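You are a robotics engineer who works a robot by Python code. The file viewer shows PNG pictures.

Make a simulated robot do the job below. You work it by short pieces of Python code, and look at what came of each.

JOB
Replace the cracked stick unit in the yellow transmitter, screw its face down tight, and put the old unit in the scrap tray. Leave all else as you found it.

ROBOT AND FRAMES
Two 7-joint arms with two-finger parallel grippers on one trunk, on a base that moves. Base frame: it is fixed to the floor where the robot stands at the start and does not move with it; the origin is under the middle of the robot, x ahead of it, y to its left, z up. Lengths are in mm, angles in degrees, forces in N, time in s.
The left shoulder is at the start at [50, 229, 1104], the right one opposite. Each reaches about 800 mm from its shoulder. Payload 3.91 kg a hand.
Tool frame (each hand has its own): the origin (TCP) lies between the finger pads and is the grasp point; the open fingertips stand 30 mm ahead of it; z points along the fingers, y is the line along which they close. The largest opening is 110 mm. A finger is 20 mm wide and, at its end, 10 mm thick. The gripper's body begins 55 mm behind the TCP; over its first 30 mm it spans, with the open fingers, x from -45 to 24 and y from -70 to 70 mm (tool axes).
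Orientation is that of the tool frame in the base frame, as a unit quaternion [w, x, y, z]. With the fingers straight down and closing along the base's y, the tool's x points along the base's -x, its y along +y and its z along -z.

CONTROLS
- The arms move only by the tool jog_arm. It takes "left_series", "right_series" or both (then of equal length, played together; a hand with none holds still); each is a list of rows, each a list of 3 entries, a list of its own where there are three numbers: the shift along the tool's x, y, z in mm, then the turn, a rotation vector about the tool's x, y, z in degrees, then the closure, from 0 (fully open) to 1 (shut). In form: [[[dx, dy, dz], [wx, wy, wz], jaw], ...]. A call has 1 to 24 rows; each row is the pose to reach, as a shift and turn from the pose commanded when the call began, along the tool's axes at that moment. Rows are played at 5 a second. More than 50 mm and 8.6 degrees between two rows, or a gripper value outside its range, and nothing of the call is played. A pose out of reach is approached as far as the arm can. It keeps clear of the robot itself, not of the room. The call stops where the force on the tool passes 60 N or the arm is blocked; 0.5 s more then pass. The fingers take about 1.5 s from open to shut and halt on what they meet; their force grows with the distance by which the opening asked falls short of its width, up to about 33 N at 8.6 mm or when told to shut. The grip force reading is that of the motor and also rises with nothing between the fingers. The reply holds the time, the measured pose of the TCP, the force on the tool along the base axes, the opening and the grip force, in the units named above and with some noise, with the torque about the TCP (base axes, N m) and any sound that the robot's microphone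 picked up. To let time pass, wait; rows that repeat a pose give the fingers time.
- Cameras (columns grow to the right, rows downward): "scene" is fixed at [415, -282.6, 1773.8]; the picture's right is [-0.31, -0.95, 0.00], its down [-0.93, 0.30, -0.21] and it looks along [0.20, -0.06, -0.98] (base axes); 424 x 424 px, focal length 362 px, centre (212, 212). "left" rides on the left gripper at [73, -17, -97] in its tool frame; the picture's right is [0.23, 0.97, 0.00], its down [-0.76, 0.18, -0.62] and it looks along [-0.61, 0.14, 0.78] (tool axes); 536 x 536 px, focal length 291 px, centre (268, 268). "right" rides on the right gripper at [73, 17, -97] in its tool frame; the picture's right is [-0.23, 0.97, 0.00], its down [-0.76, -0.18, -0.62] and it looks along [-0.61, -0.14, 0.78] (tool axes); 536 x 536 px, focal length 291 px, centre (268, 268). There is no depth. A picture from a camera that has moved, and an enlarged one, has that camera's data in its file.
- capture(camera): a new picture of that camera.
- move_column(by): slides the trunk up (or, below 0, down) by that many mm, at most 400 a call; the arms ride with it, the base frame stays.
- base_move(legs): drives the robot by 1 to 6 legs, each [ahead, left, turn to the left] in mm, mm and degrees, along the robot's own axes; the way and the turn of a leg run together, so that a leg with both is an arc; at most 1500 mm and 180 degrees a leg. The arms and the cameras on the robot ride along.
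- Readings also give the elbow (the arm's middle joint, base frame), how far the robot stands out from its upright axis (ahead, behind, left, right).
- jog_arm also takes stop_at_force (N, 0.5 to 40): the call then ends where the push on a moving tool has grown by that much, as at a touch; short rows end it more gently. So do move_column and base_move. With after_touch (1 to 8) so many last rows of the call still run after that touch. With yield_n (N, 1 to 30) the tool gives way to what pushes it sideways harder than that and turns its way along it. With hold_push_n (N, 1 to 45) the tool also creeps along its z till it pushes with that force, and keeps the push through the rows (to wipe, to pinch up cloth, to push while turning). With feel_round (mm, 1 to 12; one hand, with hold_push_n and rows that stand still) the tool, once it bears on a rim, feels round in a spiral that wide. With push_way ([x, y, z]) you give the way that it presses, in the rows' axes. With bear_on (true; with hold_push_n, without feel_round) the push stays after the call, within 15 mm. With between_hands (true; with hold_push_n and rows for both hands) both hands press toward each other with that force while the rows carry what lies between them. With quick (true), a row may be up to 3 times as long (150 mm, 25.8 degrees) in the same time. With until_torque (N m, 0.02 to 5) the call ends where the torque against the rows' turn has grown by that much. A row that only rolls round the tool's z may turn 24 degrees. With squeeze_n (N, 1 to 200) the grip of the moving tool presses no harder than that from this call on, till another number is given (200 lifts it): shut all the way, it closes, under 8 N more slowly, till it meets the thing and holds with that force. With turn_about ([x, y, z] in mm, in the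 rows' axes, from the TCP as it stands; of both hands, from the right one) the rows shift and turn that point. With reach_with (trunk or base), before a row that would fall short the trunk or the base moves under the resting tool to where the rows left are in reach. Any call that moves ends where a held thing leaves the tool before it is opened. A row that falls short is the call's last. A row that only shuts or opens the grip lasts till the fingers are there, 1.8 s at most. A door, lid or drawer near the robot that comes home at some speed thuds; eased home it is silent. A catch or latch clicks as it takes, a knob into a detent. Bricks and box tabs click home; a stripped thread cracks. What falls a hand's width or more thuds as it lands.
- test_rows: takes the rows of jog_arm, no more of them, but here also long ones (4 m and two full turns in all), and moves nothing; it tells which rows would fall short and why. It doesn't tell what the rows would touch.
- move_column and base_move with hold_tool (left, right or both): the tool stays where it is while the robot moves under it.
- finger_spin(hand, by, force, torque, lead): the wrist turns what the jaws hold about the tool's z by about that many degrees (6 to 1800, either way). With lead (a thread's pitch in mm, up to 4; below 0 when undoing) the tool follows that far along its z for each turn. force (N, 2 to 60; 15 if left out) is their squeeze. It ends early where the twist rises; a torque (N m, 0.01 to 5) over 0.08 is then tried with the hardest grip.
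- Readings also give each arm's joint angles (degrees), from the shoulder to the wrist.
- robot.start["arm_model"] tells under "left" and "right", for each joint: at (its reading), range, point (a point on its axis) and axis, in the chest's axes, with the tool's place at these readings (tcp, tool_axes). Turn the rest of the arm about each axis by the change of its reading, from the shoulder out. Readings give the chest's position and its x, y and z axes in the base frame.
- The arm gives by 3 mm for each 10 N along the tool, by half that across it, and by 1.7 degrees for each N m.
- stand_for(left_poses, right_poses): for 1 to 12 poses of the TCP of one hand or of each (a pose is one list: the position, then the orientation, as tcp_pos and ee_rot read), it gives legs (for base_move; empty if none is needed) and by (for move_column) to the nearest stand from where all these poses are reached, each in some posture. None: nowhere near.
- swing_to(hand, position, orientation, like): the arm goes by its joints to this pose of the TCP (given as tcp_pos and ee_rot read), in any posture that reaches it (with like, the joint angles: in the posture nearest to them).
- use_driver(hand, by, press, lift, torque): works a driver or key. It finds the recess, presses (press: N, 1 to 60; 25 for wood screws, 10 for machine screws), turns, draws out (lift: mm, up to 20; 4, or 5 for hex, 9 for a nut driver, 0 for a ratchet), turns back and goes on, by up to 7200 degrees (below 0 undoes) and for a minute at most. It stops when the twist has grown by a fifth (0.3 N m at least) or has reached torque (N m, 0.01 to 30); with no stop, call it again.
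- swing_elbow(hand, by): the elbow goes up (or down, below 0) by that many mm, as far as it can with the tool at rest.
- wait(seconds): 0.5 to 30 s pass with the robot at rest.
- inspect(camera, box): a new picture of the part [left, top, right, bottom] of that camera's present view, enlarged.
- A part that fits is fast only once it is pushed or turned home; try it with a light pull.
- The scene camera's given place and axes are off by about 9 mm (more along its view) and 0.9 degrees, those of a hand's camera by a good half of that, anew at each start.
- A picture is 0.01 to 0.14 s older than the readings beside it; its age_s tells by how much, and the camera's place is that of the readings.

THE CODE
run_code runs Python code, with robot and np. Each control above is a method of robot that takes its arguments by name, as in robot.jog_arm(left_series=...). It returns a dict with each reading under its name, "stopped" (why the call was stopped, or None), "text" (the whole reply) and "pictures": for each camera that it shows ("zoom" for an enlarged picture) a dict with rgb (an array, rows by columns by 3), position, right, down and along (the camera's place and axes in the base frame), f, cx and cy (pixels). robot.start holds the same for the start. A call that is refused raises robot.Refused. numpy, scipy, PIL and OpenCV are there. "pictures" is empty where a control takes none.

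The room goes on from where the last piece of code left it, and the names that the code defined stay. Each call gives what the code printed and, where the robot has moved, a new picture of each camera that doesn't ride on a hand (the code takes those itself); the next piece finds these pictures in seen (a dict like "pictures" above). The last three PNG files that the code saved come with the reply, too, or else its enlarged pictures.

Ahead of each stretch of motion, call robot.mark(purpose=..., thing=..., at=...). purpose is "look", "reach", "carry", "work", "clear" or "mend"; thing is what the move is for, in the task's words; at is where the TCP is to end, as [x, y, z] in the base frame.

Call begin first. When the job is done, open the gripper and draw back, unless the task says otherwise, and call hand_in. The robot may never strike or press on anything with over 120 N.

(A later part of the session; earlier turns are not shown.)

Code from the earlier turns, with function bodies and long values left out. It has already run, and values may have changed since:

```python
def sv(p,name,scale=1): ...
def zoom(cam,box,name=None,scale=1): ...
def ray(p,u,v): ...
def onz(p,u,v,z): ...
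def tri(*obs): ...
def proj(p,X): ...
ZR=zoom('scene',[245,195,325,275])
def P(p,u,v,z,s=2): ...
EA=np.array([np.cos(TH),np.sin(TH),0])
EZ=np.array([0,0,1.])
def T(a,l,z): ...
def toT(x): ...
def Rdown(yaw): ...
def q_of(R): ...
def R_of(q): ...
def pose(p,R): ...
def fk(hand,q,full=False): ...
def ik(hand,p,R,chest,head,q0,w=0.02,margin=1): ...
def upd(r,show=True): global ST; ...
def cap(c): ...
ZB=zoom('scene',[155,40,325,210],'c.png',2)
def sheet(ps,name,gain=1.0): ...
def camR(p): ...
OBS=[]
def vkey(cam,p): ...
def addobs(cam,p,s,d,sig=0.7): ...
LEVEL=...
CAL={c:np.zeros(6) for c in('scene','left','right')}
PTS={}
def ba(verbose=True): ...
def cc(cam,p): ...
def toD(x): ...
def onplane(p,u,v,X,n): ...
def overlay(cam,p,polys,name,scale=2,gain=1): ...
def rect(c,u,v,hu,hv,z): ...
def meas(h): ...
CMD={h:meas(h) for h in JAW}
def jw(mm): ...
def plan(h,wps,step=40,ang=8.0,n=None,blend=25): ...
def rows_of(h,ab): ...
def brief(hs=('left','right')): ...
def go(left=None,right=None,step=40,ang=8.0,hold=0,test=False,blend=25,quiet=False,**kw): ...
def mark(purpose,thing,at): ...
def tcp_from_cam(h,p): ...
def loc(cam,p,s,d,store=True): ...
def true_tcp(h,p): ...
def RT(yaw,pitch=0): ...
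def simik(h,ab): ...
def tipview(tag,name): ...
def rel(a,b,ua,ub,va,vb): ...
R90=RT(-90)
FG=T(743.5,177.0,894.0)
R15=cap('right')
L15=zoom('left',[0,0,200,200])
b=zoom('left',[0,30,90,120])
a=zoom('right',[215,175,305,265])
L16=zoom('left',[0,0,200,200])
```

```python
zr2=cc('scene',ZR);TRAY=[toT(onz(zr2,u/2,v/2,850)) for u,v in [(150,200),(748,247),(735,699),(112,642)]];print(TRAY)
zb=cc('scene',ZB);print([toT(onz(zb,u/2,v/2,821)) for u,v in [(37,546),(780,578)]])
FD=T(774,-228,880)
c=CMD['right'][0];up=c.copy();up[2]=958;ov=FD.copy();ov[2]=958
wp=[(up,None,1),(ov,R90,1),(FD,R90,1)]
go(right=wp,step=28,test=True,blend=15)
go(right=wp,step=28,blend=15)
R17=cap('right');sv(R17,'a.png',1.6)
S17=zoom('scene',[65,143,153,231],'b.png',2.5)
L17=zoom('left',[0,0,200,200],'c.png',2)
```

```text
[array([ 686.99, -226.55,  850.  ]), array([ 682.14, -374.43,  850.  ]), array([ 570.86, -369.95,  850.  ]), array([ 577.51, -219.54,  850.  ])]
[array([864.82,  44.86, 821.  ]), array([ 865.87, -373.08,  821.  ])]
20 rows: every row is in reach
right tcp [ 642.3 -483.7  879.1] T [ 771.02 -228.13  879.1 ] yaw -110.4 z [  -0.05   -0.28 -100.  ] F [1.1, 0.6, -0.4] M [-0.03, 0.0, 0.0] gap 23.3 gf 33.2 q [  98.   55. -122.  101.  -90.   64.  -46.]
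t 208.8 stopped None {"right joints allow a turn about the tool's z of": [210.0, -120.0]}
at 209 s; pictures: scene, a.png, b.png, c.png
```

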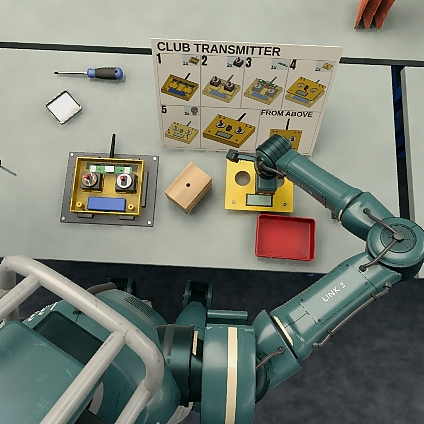

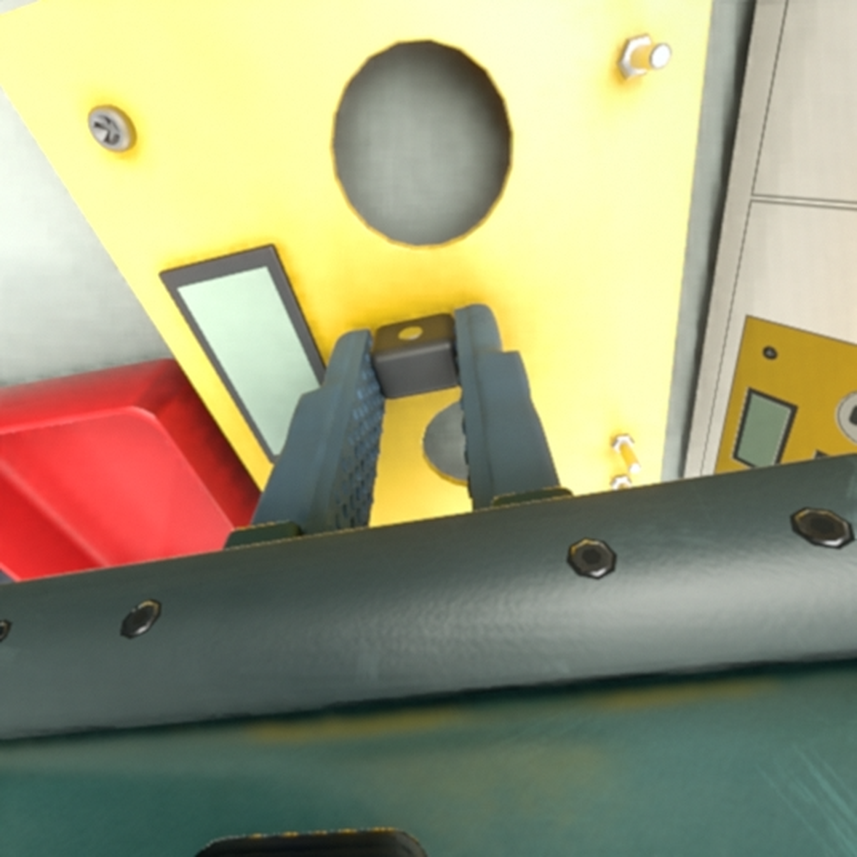

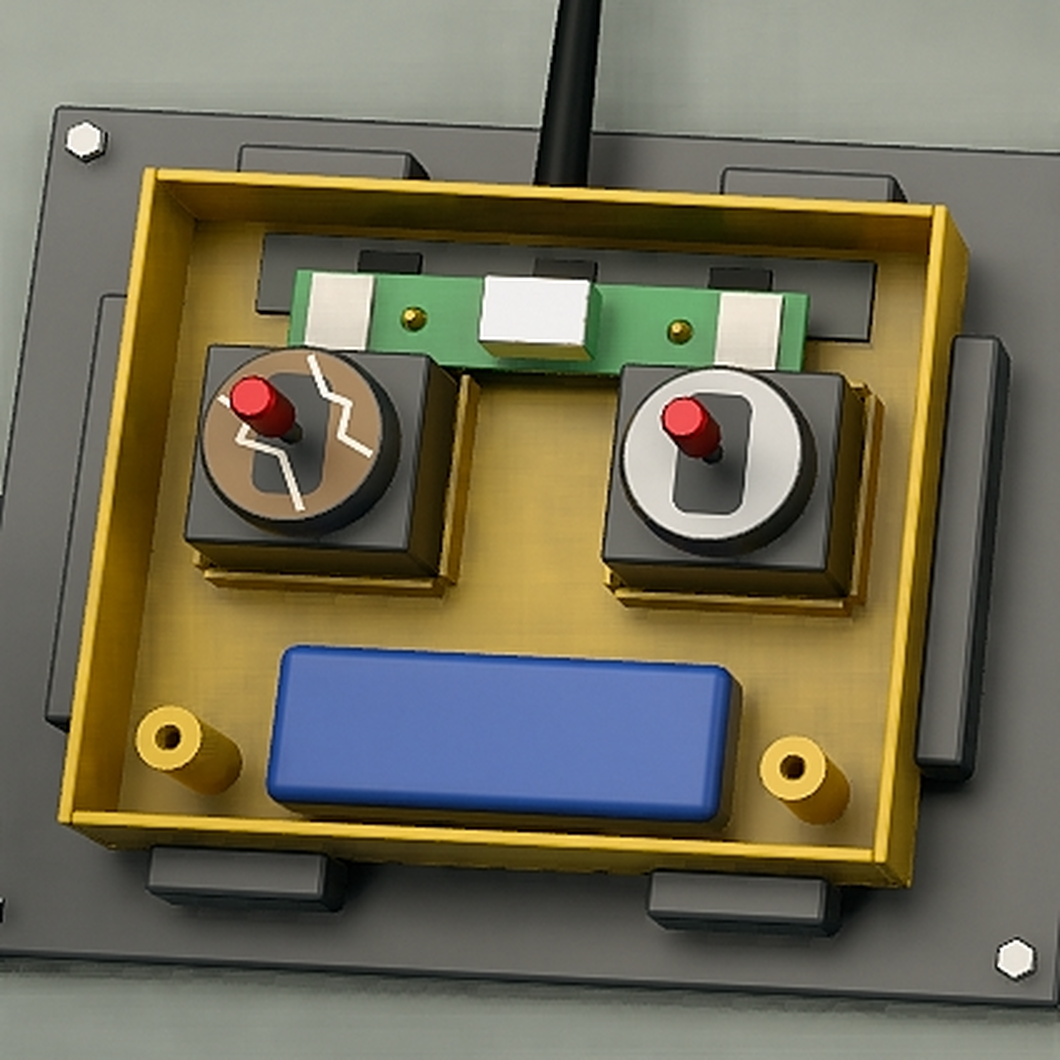

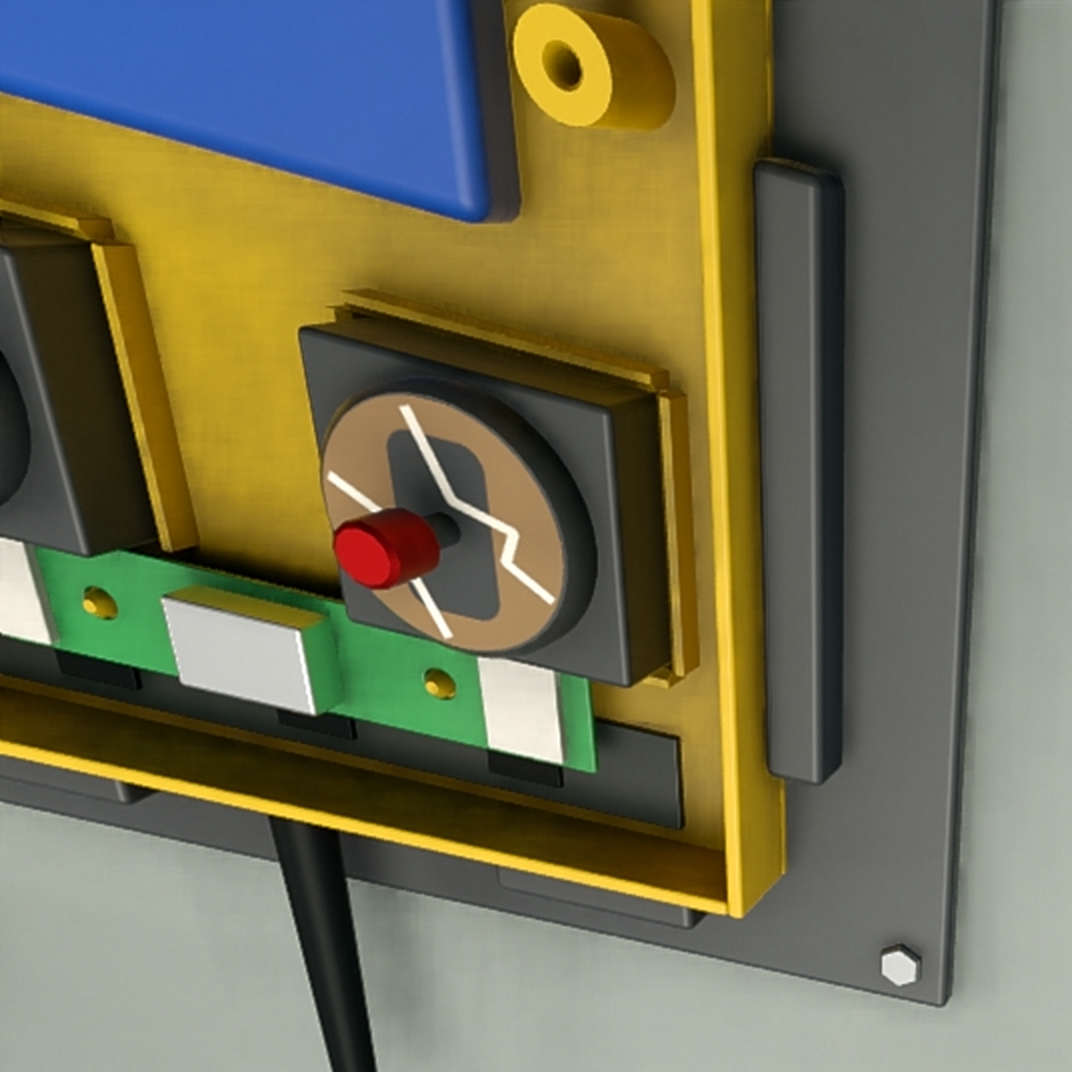

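```python
p=T(774,-228,853)
go(right=[(p,R90,1)],step=3,stop_at_force=3)
R18=cap('right');sv(R18,'a.png',1.6)
zoom('scene',[218,145,303,230],'b.png',2)
# interior survey from the scene and the parked left camera
addobs('scene',S17,2.5,dict(bFL=(85,141),cFL=(145,168),cFR=(947,207),cNR=(887,865),cNL=(58,823),hL=(168,737),hR=(792,767),pinL=(412,315),pinR=(678,329),gFL=(485,276),gFR=(590,281),gNR=(584,346),gNL=(479,341),brdFL=(296,270),uFL=(208,346),uFR=(428,355),uNR=(409,550),uNL=(185,540),kL=(250,395)),1)
addobs('left',L17,2,dict(bFL=(899,968),cFL=(742,918),hL=(562,66),pinL=(432,684),pinR=(89,603),gFL=(316,715),gFR=(179,676),gNR=(162,597),gNL=(301,630),brdFL=(595,773),uFL=(629,686),uFR=(349,619),uNR=(300,328),uNL=(611,408),kL=(362,558)),1)
for n in ('cFR','cNR','cNL','hR'): OBS[:]=[o for o in OBS if o[5]!=n]
ba(False)
for n in ('cFL','hL','pinL','pinR','gFL','gFR','gNR','gNL','brdFL','uFL','uFR','uNR','uNL','kL'): print(n,toT(PTS[n]))
```

```text
right tcp [ 645.5 -483.5  857.2] T [ 773.95 -226.82  857.2 ] yaw -110.5 z [  -0.06    0.44 -100.  ] F [-1.0, -0.3, 0.2] M [0.11, -0.02, -0.01] gap 23.3 gf 33.3 q [  95.   54. -123.   98.  -91.   61.  -46.]
t 211.2 stopped stopped in row 9 (right hand): the force on the tool changed by as much as was asked; the commanded pose now lies on the row's line, as far along as the tool got {"right joints allow a turn about the tool's z of": [210.0, -120.0], 'stopped in row 9 (right hand)': "the force on the tool changed by as much as was asked; the commanded pose now lies on the row's line, as far along as the tool got"}
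cFL [818.77 267.18 855.92]
hL [688.85 245.64 857.14]
pinL [790.11 207.15 845.95]
pinR [789.93 147.24 846.24]
gFL [797.89 189.23 854.16]
gFR [796.85 165.62 854.28]
gNR [782.95 165.7  853.64]
gNL [782.96 189.12 853.55]
brdFL [800.7  235.25 843.63]
uFL [778.08 248.15 855.89]
uFR [778.25 199.3  855.81]
uNR [733.73 198.93 854.66]
uNL [733.34 248.19 854.94]
kL [755.92 223.36 892.09]
at 211 s; pictures: scene, a.png, b.png
```

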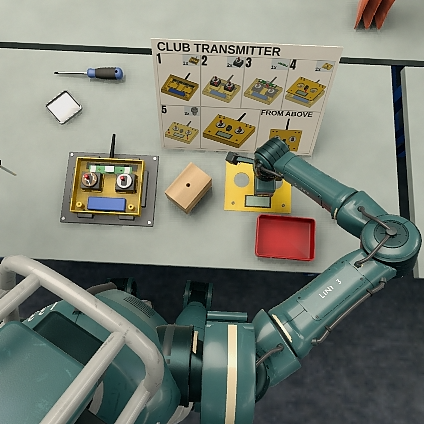

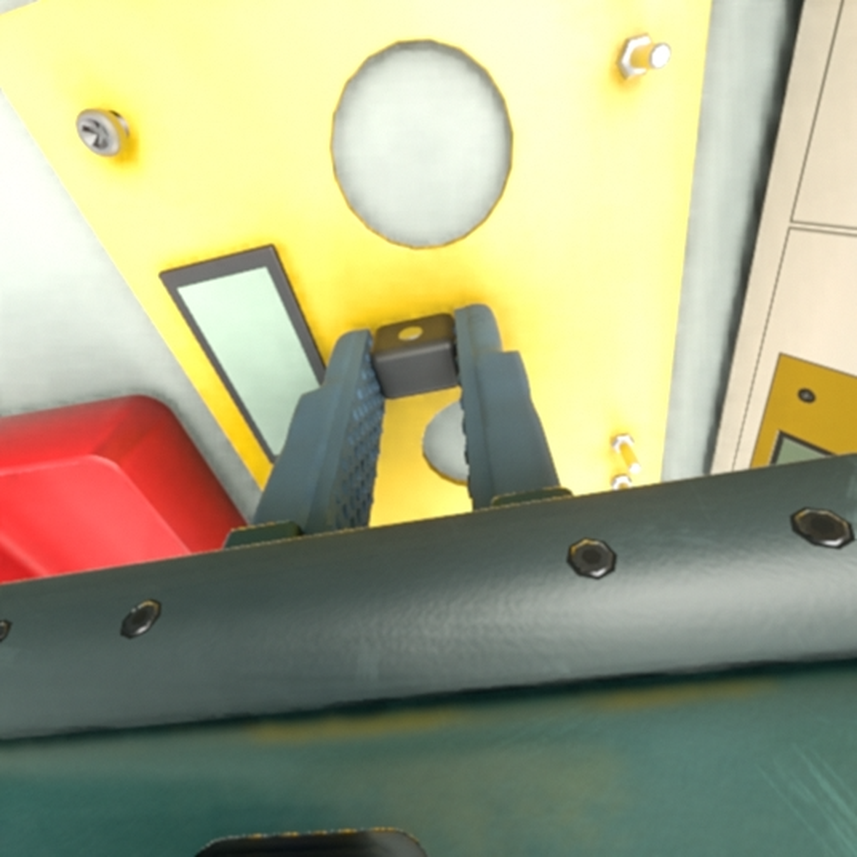

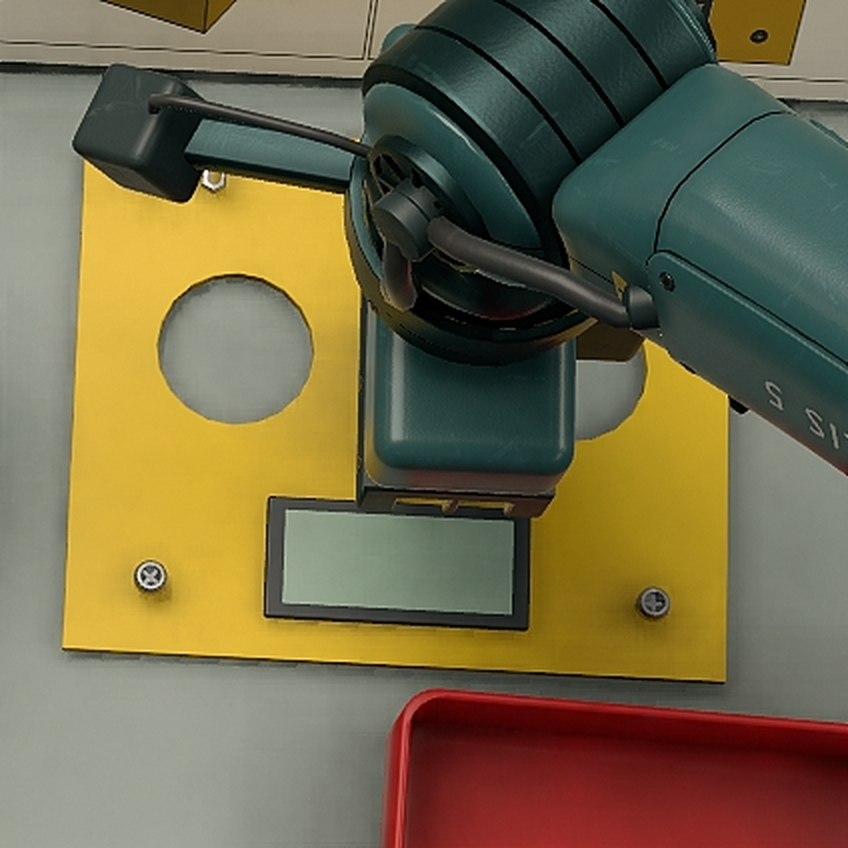

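```python
FACE_DOWN=(meas('right'),tcp_from_cam('right',R18))
c=CMD['right'][0]
mark('clear',"transmitter's face",c+EZ*90)
go(right=[(None,None,jw(33))],quiet=True)
BG=T(790.1,177.3,875.5)
up=c.copy();up[2]=955;ov=BG.copy();ov[2]=950
mark('reach','link board',BG)
go(right=[(c+EZ*30,None,jw(33)),(up,R90,None),(ov,R90,jw(21)),(BG+EZ*28,R90,jw(21))],step=34,blend=20)
R19=cap('right');R19a=zoom('right',[110,20,410,320],'a.png',2)
L19=zoom('left',[0,50,130,180],'b.png',1.6)
```

```text
right tcp [ 804.1 -110.6  903.7] T [791.91 178.01 903.7 ] yaw -110.6 z [  -0.1    -0.56 -100.  ] F [-0.3, -0.1, -0.2] M [-0.04, -0.02, -0.03] gap 21.4 gf 0.1 q [  90.  -10. -110.   62.  -81.   73.  -20.]
t 215.7 stopped None {"right joints allow a turn about the tool's z of": [200.0, -150.0]}
at 216 s; pictures: scene, a.png, b.png
```

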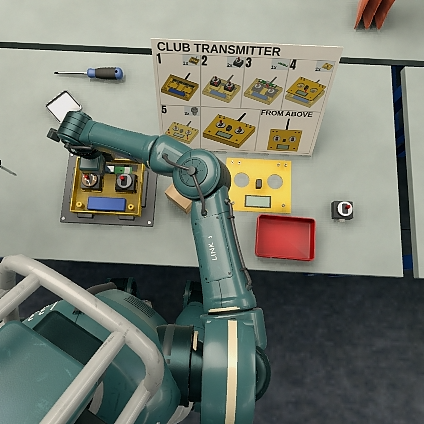

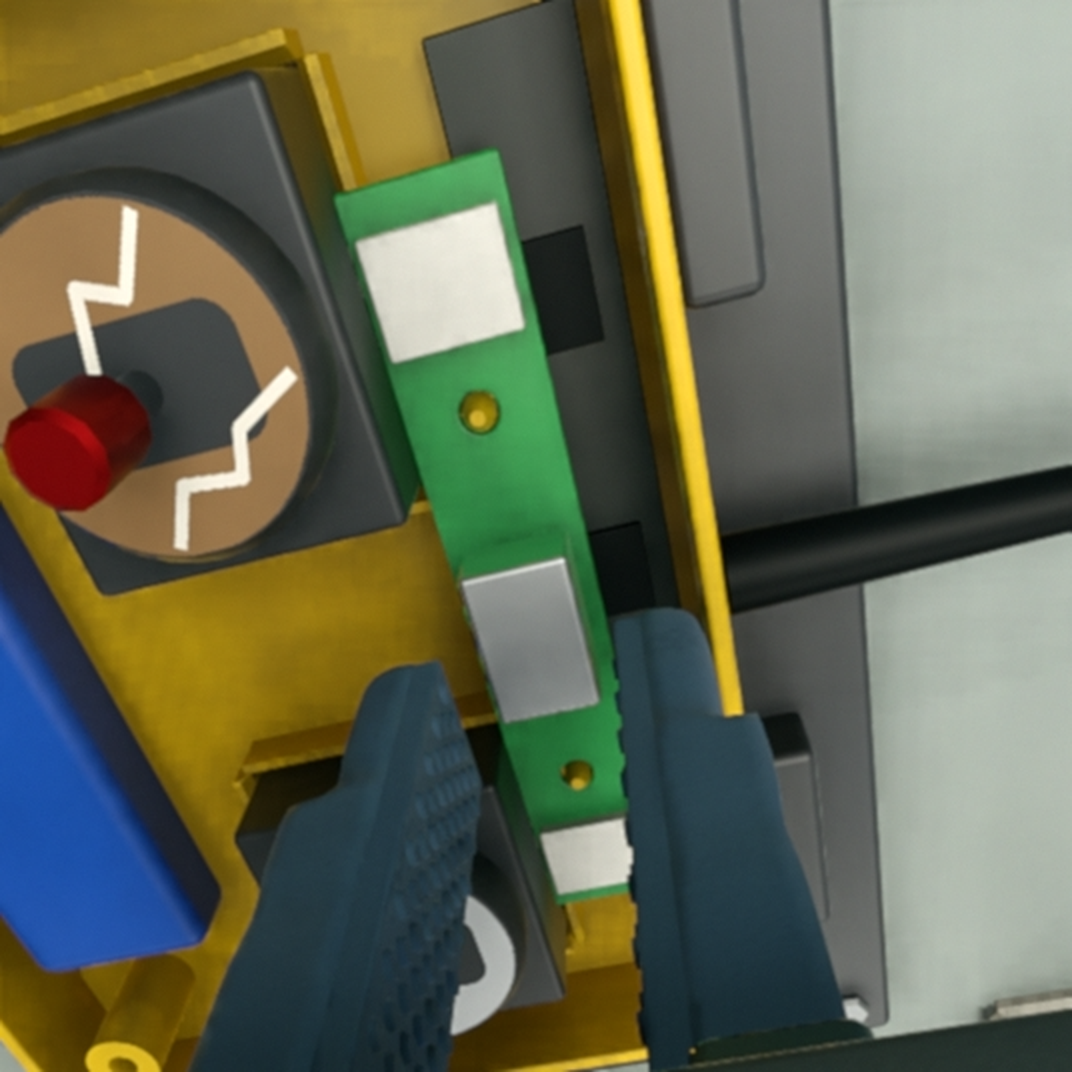

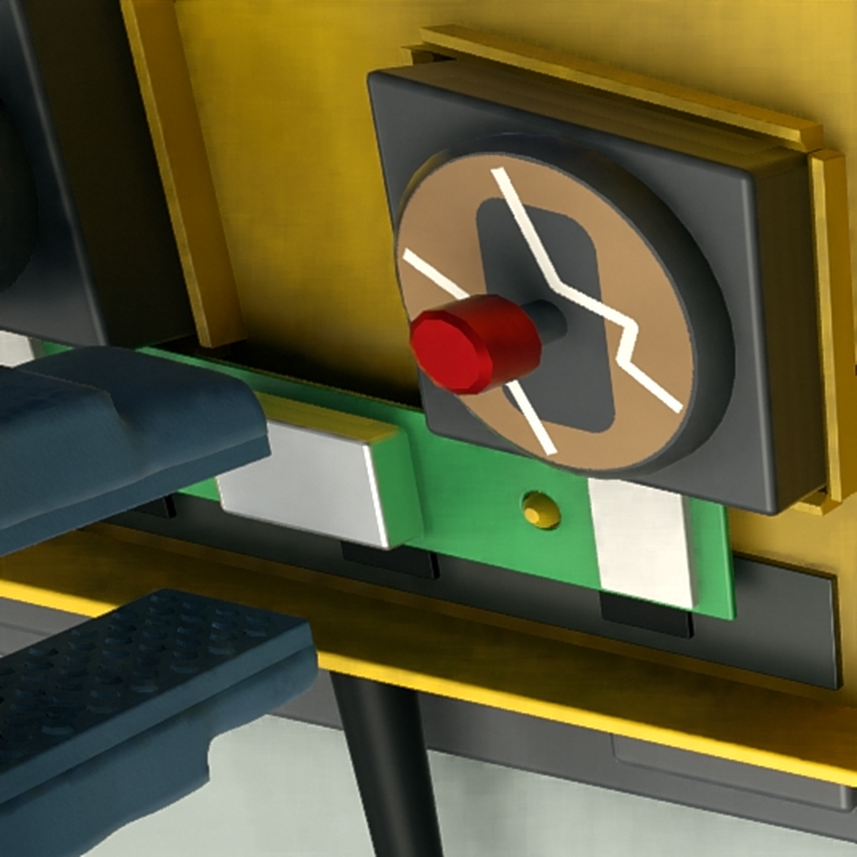

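```python
addobs('right',R19a,2,dict(pinL=(479,418),pinR=(579,782),gFL=(566,558),gFR=(599,704),gNR=(503,723),gNL=(461,581),brdFL=(497,150),uFL=(256,72),uFR=(405,523),uNR=(104,596),kL=(55,459),bFR=(853,1011)),1)
LEVEL+= [['gFL','gFR','gNR','gNL'],['uFL','uFR','uNR','uNL'],['pinL','pinR']]
ba(False)
for n in ('cFL','hL','pinL','pinR','gFL','gFR','gNR','gNL','brdFL','uFL','uFR','uNR','uNL','kL'): print(n,toT(PTS[n]))
print(CAL)
print('true',toT(true_tcp('right',R19a)[0]),'cmd',toT(CMD['right'][0]))
print(toT(onz(cc('right',R19a),334/2,195/2,PTS['brdFL'][2])))
```

```text
cFL [818.66 266.9  856.38]
hL [688.82 245.4  857.63]
pinL [790.09 206.96 846.42]
pinR [789.97 146.96 846.46]
gFL [797.82 188.79 854.63]
gFR [797.13 165.26 854.57]
gNR [782.53 165.68 854.62]
gNL [782.73 188.93 854.55]
brdFL [800.49 234.83 844.23]
uFL [778.28 247.73 855.85]
uFR [778.14 198.91 855.98]
uNR [733.54 198.94 855.81]
uNL [733.23 248.02 855.81]
kL [755.94 223.41 892.16]
{'scene': array([-11.37,  -5.09,  -5.67,  -0.26,   0.24,  -0.07]), 'left': array([-0.5 ,  0.35,  0.17, -0.07,  0.05, -0.05]), 'right': array([ 3.58,  2.68,  8.81, -0.07, -0.37,  0.07])}
true [791.86 176.68 903.03] cmd [790.73 177.55 903.57]
[779.97 235.09 844.23]
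at 216 s; pictures: none, as the robot has not moved
```

```python
p=CMD['right'][0]+T(-1.5,0.3,-27.4)
go(right=[(p,R90,jw(21))],step=8)
a=zoom('right',[215,165,305,255]);b=zoom('left',[0,80,90,170]);sheet([a,b],'a.png',1.3)
print(toT(tcp_from_cam('right',a)[0]))
```

```text
right tcp [ 802.7 -110.5  875.8] T [790.56 177.61 875.8 ] yaw -110.6 z [   0.06   -0.44 -100.  ] F [-0.7, -0.4, -0.2] M [0.03, 0.01, -0.01] gap 21.4 gf 0.1 q [  88.  -11. -113.   61.  -80.   70.  -20.]
t 217.0 stopped None {"right joints allow a turn about the tool's z of": [190.0, -150.0]}
[789.7  177.35 875.3 ]
at 217 s; pictures: scene, a.png
```

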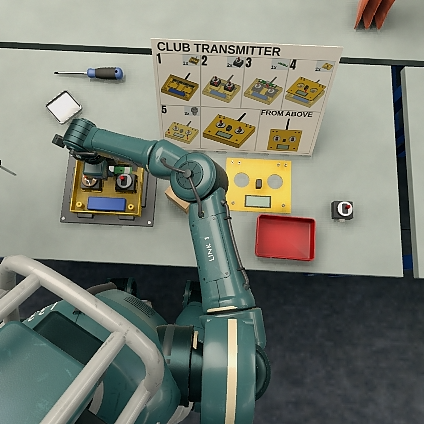

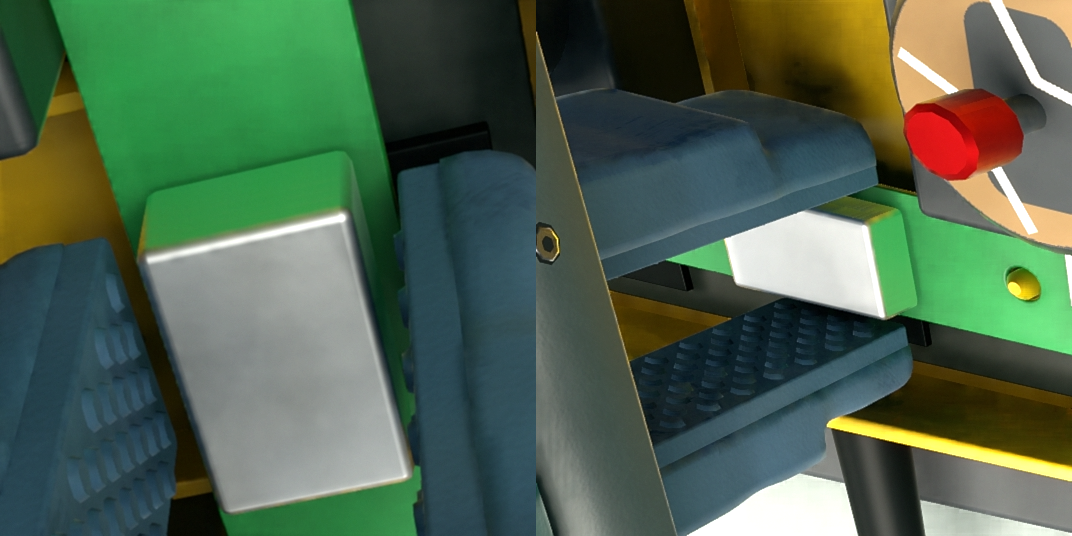

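```python
go(right=[(None,None,1)])
R20=cap('right');R20a=zoom('right',[110,20,410,320]);L20=zoom('left',[0,50,130,180]);BOARD_GRIP=(meas('right'),tcp_from_cam('right',R20),CMD['right'])
BD=T(620,-90,853)
mark('carry','link board',BD)
go(right=[(CMD['right'][0]+EZ*6,None,1)],step=2)
R21a=zoom('right',[110,20,410,320]);L21=zoom('left',[0,50,130,180])
sheet([R20a,R21a],'a.png');sheet([L20,L21],'b.png')
```

```text
right tcp [ 802.8 -110.4  876. ] T [790.62 177.74 876.  ] yaw -110.6 z [   0.06   -0.44 -100.  ] F [0.4, -1.1, 1.0] M [0.0, 0.0, 0.01] gap 14.9 gf 33.3 q [  88.  -11. -113.   61.  -80.   70.  -20.]
t 217.5 stopped None {'left_mean force': [-0.17, 0.0, -3.26], 'right_mean force': [-0.1, -0.01, 0.76], "right joints allow a turn about the tool's z of": [190.0, -150.0]}
right tcp [ 802.  -110.8  881.5] T [790.01 177.08 881.5 ] yaw -110.7 z [   0.06   -0.44 -100.  ] F [0.1, -0.1, -0.7] M [-0.03, 0.03, 0.01] gap 14.9 gf 32.8 q [  89.  -10. -112.   62.  -80.   70.  -20.]
t 218.4 stopped None {"right joints allow a turn about the tool's z of": [190.0, -150.0]}
at 218 s; pictures: scene, a.png, b.png
```

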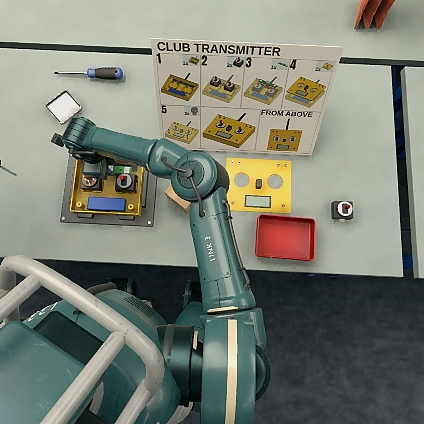

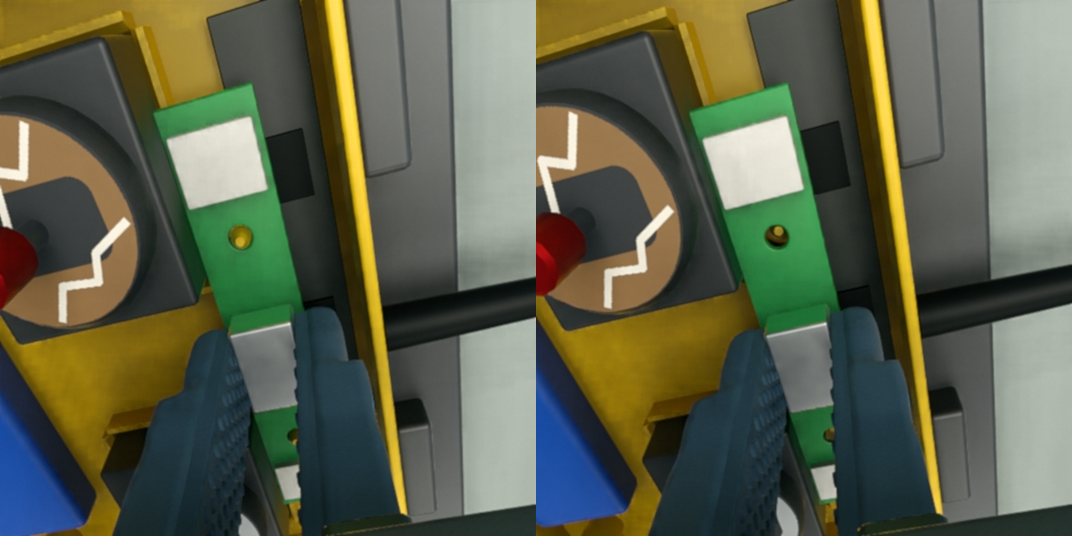

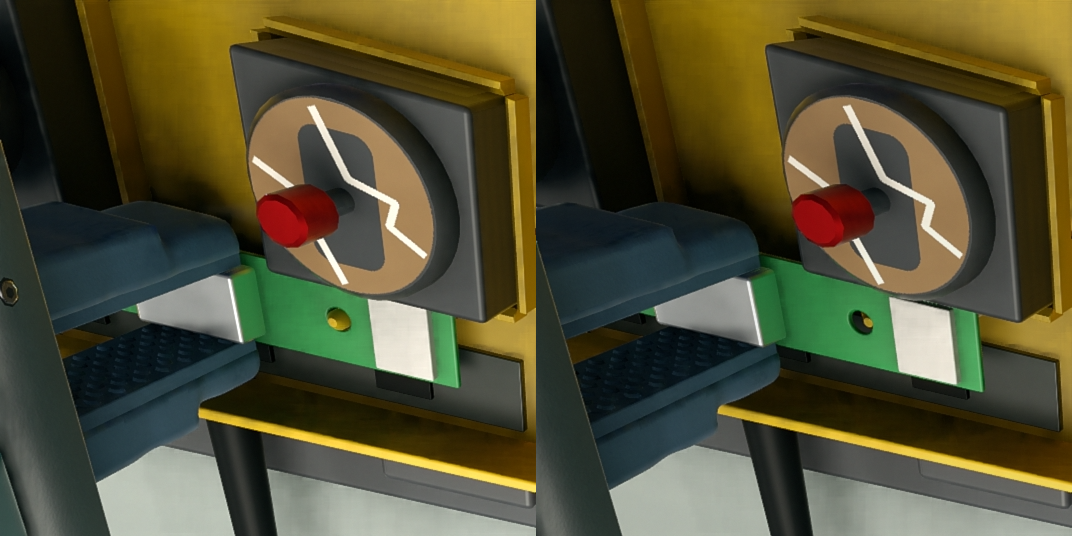

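```python
BD=T(608,90,868)
mark('carry','link board',T(608,90,854))
c=CMD['right'][0]
up=c+EA*3;up[2]=945;ov=BD.copy();ov[2]=930
wp=[(c+EA*1.5+EZ*18,None,1),(up,R90,1),(T(690,130,945),R90,1),(T(615,93,915),R90,1),(BD,R90,1)]
A=go(right=wp,step=22,test=True,blend=12);simik('right',A['right'])
go(right=wp,step=22,blend=12)
go(right=[(T(608,90,850),R90,1)],step=3,stop_at_force=3)
R22a=zoom('right',[110,20,410,320]);L22=zoom('left',[0,50,130,180]);sheet([R22a,L22],'a.png')
S22=zoom('scene',[65,143,153,231],'b.png',2.5)
```

```text
15 rows: every row is in reach
right 2 [  95.   -8. -108.   65.  -77.   75.  -19.] 0.0 [ 677.  -93. 1204.]
right 5 [  99.   -1. -109.   84.  -79.   72.   -7.] 0.0 [ 681. -130. 1224.]
right 8 [ 101.    3. -110.  101.  -82.   69.    4.] 0.0 [ 680. -156. 1236.]
right 11 [ 101.    6. -113.  114.  -88.   65.   15.] 0.0 [ 680. -169. 1235.]
right 14 [  96.    4. -119.  115.  -97.   61.   21.] 0.0 [ 684. -162. 1204.]
right tcp [ 599.3 -129.5  866.8] T [606.7   88.58 866.8 ] yaw -110.6 z [   0.49    0.34 -100.  ] F [0.0, -0.2, -0.5] M [0.0, 0.03, 0.01] gap 14.9 gf 33.2 q [  96.    4. -120.  115.  -98.   61.   22.]
t 221.8 stopped None {"right joints allow a turn about the tool's z of": [150.0, -190.0]}
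right tcp [ 601.2 -128.8  854. ] T [608.23  89.9  854.  ] yaw -110.6 z [   0.49    0.34 -100.  ] F [0.1, 0.8, 0.4] M [-0.03, 0.01, 0.03] gap 14.9 gf 32.7 q [  95.    4. -121.  114.  -99.   60.   22.]
t 223.6 stopped stopped in row 6 (right hand): the force on the tool changed by as much as was asked; the commanded pose now lies on the row's line, as far along as the tool got {"right joints allow a turn about the tool's z of": [180.0, -190.0], 'stopped in row 6 (right hand)': "the force on the tool changed by as much as was asked; the commanded pose now lies on the row's line, as far along as the tool got"}
at 224 s; pictures: scene, a.png, b.png
```

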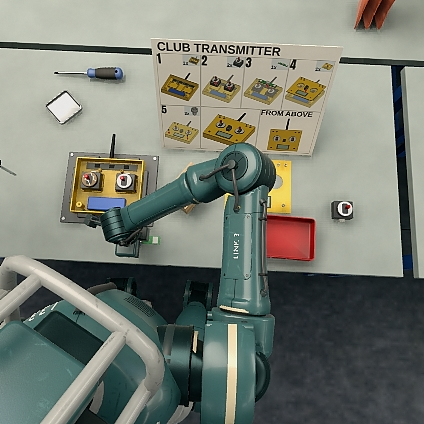

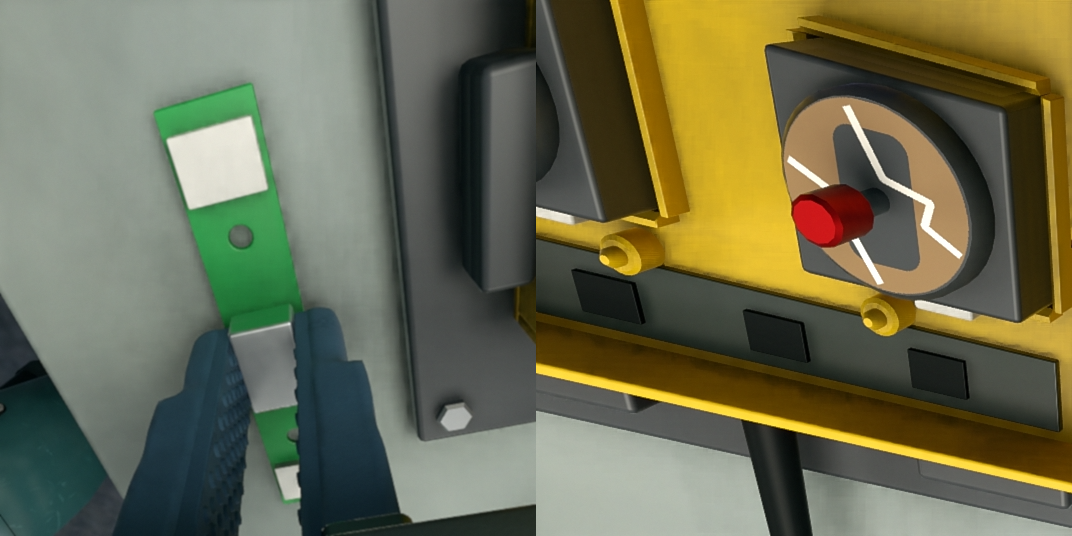

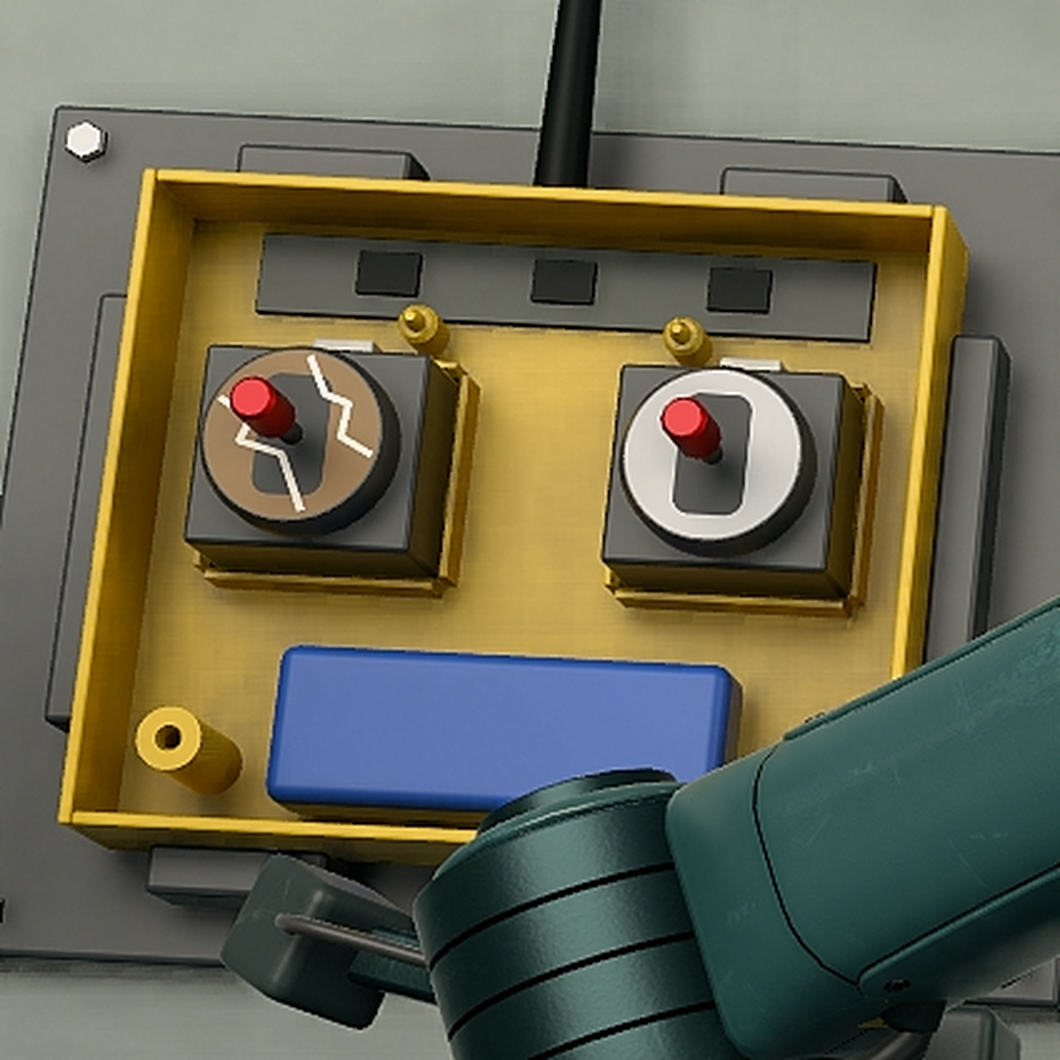

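```python
BOARD_DOWN=(meas('right'),tcp_from_cam('right',R22a))
c=CMD['right'][0]
mark('clear','link board',c+EZ*60)
go(right=[(None,None,jw(24))],quiet=True)
UG=T(755.8,223.6,875)
mark('reach','cracked stick unit',UG)
go(right=[(c+EZ*25,None,jw(26)),(c+T(15,12,85),R90,jw(36)),(UG+T(-8,-8,72),R90,jw(55)),(UG+EZ*50,R90,jw(55)),(UG+EZ*28,R90,jw(55))],step=28,blend=15)
R23a=zoom('right',[110,20,410,320],'a.png',2)
overlay('right',R23a,[[PTS[n]] for n in('uFL','uFR','uNR','uNL','kL','pinL','pinR')],'a.png');
print(toT(tcp_from_cam('right',R23a)[0]))
```

```text
right tcp [786.2 -52.4 901.1] T [754.76 226.25 901.1 ] yaw -110.4 z [ -0.71  -0.74 -99.99] F [-0.2, 0.0, 0.0] M [0.01, -0.04, 0.01] gap 53.8 gf 0.1 q [  90.  -17. -110.   60.  -80.   74.  -15.]
t 226.8 stopped None {"right joints allow a turn about the tool's z of": [190.0, -150.0]}
[756.55 225.1  902.26]
at 227 s; pictures: scene, a.png
```

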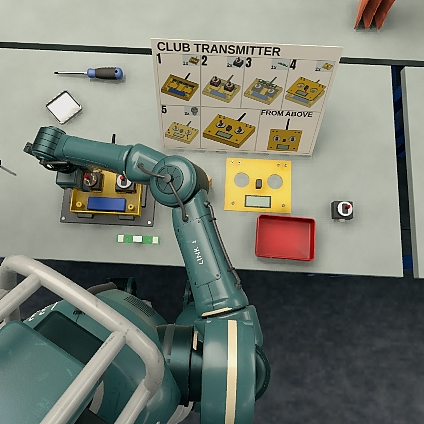

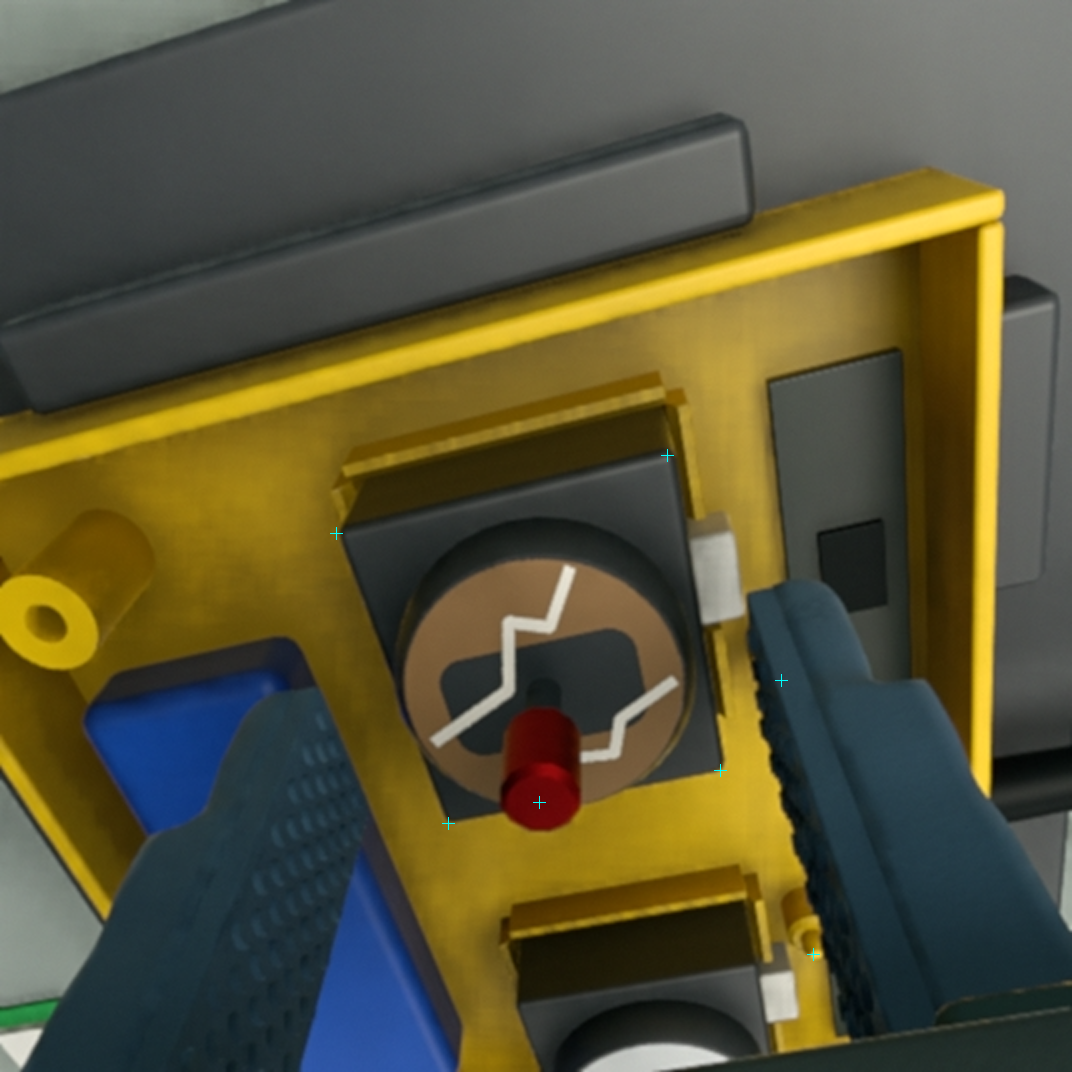

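```python
t=loc('right',R23a,2,dict(uFL=(671,452),uFR=(723,769),uNR=(450,821),uNL=(340,531),kL=(541,800),pinR=(815,953),hL=(46,623)));print(toT(t),toT(CMD['right'][0]))
p=CMD['right'][0]+(UG-t)
go(right=[(p,R90,jw(54))],step=9)
go(right=[(None,None,1)])
R24a=zoom('right',[110,20,410,320]);L24=zoom('left',[0,50,130,180]);UNIT_GRIP=(meas('right'),tcp_from_cam('right',R24a),CMD['right'])
TRC=T(630,-298,868)
mark('carry','cracked stick unit',TRC)
go(right=[(CMD['right'][0]+EZ*8,None,1)],step=2.7)
R25a=zoom('right',[110,20,410,320]);L25=zoom('left',[0,50,130,180])
sheet([R24a,R25a],'a.png');sheet([L24,L25],'b.png')
```

```text
shift [-0.56 -0.23 -0.11] res [-0.2  0.  -0.2 -0.5  0.2 -0.1 -1.3 -0.5  0.7 -0.6  0.6 -0.4  0.2  1.9] true tcp [786.92 -54.33 902.15]
[756.11 224.69 902.15] [755.44 224.53 902.34]
right tcp [784.8 -55.2 875.4] T [754.43 223.14 875.4 ] yaw -110.6 z [  -0.23    0.33 -100.  ] F [0.0, 0.3, 0.1] M [0.04, -0.01, -0.01] gap 53.8 gf 0.0 q [  87.  -17. -111.   59.  -81.   71.  -15.]
t 227.8 stopped None {"right joints allow a turn about the tool's z of": [190.0, -150.0]}
right tcp [786.2 -56.7 875.5] T [756.27 222.22 875.5 ] yaw -110.6 z [  -0.23    0.33 -100.  ] F [-0.4, 0.1, 0.2] M [0.03, 0.01, -0.01] gap 45.1 gf 33.2 q [  87.  -17. -111.   59.  -81.   71.  -15.]
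t 228.8 stopped None {'left_mean force': [0.0, 0.14, -3.05], 'right_mean force': [-0.1, 0.1, 0.23], "right joints allow a turn about the tool's z of": [190.0, -150.0]}
right tcp [786.3 -55.7 882.9] T [756.01 223.2  882.9 ] yaw -110.6 z [  -0.23    0.33 -100.  ] F [-0.1, -0.1, -1.1] M [-0.01, 0.0, -0.02] gap 45.1 gf 33.1 q [  88.  -17. -111.   59.  -81.   72.  -15.]
t 229.7 stopped None {"right joints allow a turn about the tool's z of": [190.0, -150.0]}
at 230 s; pictures: scene, a.png, b.png
```

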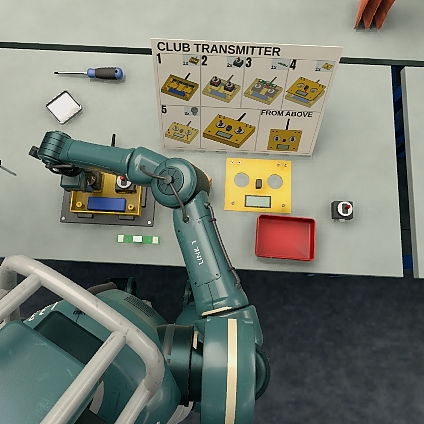

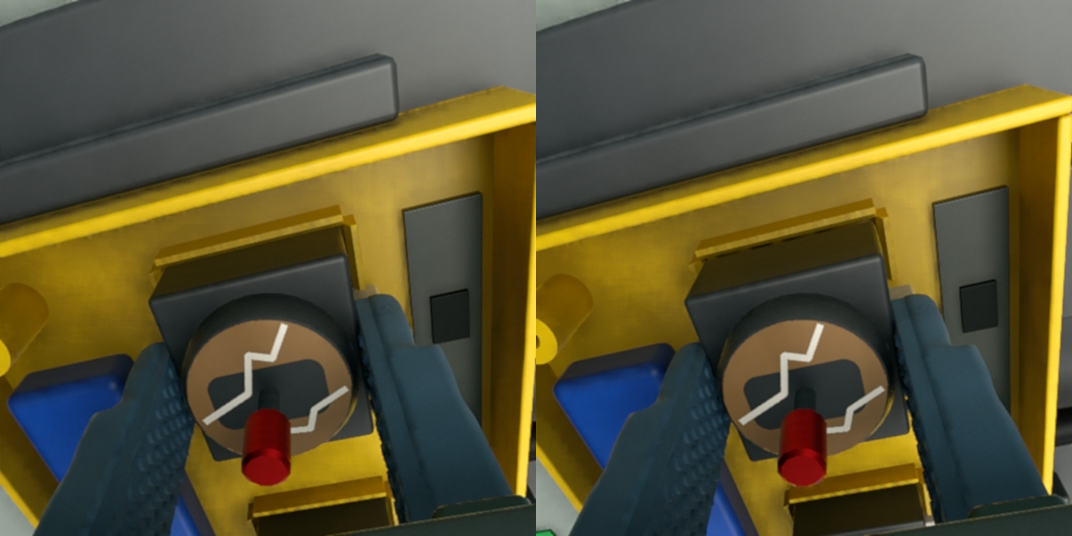

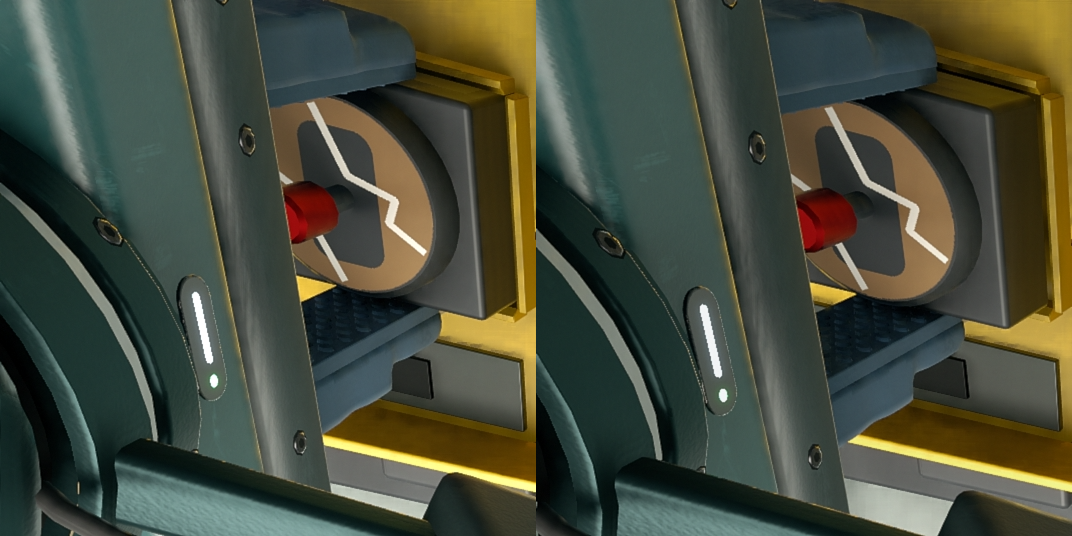

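```python
c=CMD['right'][0];up=c.copy();up[2]=958
R180=RT(-180)
wp=[(c+EZ*30,None,1),(up,RT(-92),1),(T(630,-298,950),R180,1),(T(630,-298,879),R180,1)]
A=go(right=wp,step=32,test=True,blend=18);simik('right',A['right'])
go(right=wp,step=32,blend=18)
go(right=[(T(630,-298,860),R180,1)],step=3,stop_at_force=3)
sv(cap('right'),'a.png',1.5)
S26=zoom('scene',[65,143,153,231],'b.png',2)
L26=zoom('left',[0,50,130,180],'c.png',1.6)
for n in ('nFL','nFR','nNR','nNL','nk'): print(n,toT(PTS[n]))
```

```text
22 rows: every row is in reach
right 2 [  97.  -11. -106.   69.  -77.   77.   -7.] 0.0 [ 672.  -77. 1213.]
right 5 [ 101.    6. -109.   93.  -79.   72.   14.] 0.0 [ 679. -168. 1236.]
right 8 [ 105.   22. -113.  110.  -82.   69.   30.] 0.0 [ 661. -253. 1250.]
right 11 [ 109.   39. -119.  123.  -86.   68.   40.] 0.0 [ 616. -337. 1253.]
right 14 [ 113.   58. -125.  130.  -90.   71.   44.] 0.0 [ 540. -412. 1239.]
right 17 [ 117.   80. -128.  132.  -94.   79.   42.] 0.0 [ 439. -460. 1201.]
right 20 [ 114.   90. -131.  128. -101.   76.   39.] 0.0 [ 393. -467. 1176.]
right 21 [ 110.   87. -135.  126. -104.   70.   41.] 0.0 [ 406. -466. 1178.]
right tcp [ 486.3 -500.5  879. ] T [ 630.78 -298.5   879.  ] yaw 159.7 z [  -0.07   -0.39 -100.  ] F [0.3, 0.6, -0.4] M [0.0, -0.02, 0.0] gap 45.1 gf 33.1 q [ 103.   88. -127.  126. -105.   70.   41.]
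t 234.5 stopped None {"right joints allow a turn about the tool's z of": [130.0, -210.0]}
right tcp [ 485.6 -498.7  868.7] T [ 629.5  -297.06  868.7 ] yaw 159.7 z [  -0.07   -0.39 -100.  ] F [-0.7, 0.2, 0.0] M [0.05, -0.01, 0.02] gap 45.1 gf 32.4 q [ 101.   86. -128.  125. -106.   68.   41.]
t 236.2 stopped stopped in row 6 (right hand): the force on the tool changed by as much as was asked; the commanded pose now lies on the row's line, as far along as the tool got {"right joints allow a turn about the tool's z of": [130.0, -210.0], 'stopped in row 6 (right hand)': "the force on the tool changed by as much as was asked; the commanded pose now lies on the row's line, as far along as the tool got"}
nFL [ 733.25 -427.04  844.38]
nFR [ 733.55 -475.84  844.34]
nNR [ 688.38 -475.77  844.35]
nNL [ 688.45 -427.    844.38]
nk [ 710.92 -451.49  879.81]
at 236 s; pictures: scene, a.png, b.png, c.png
```

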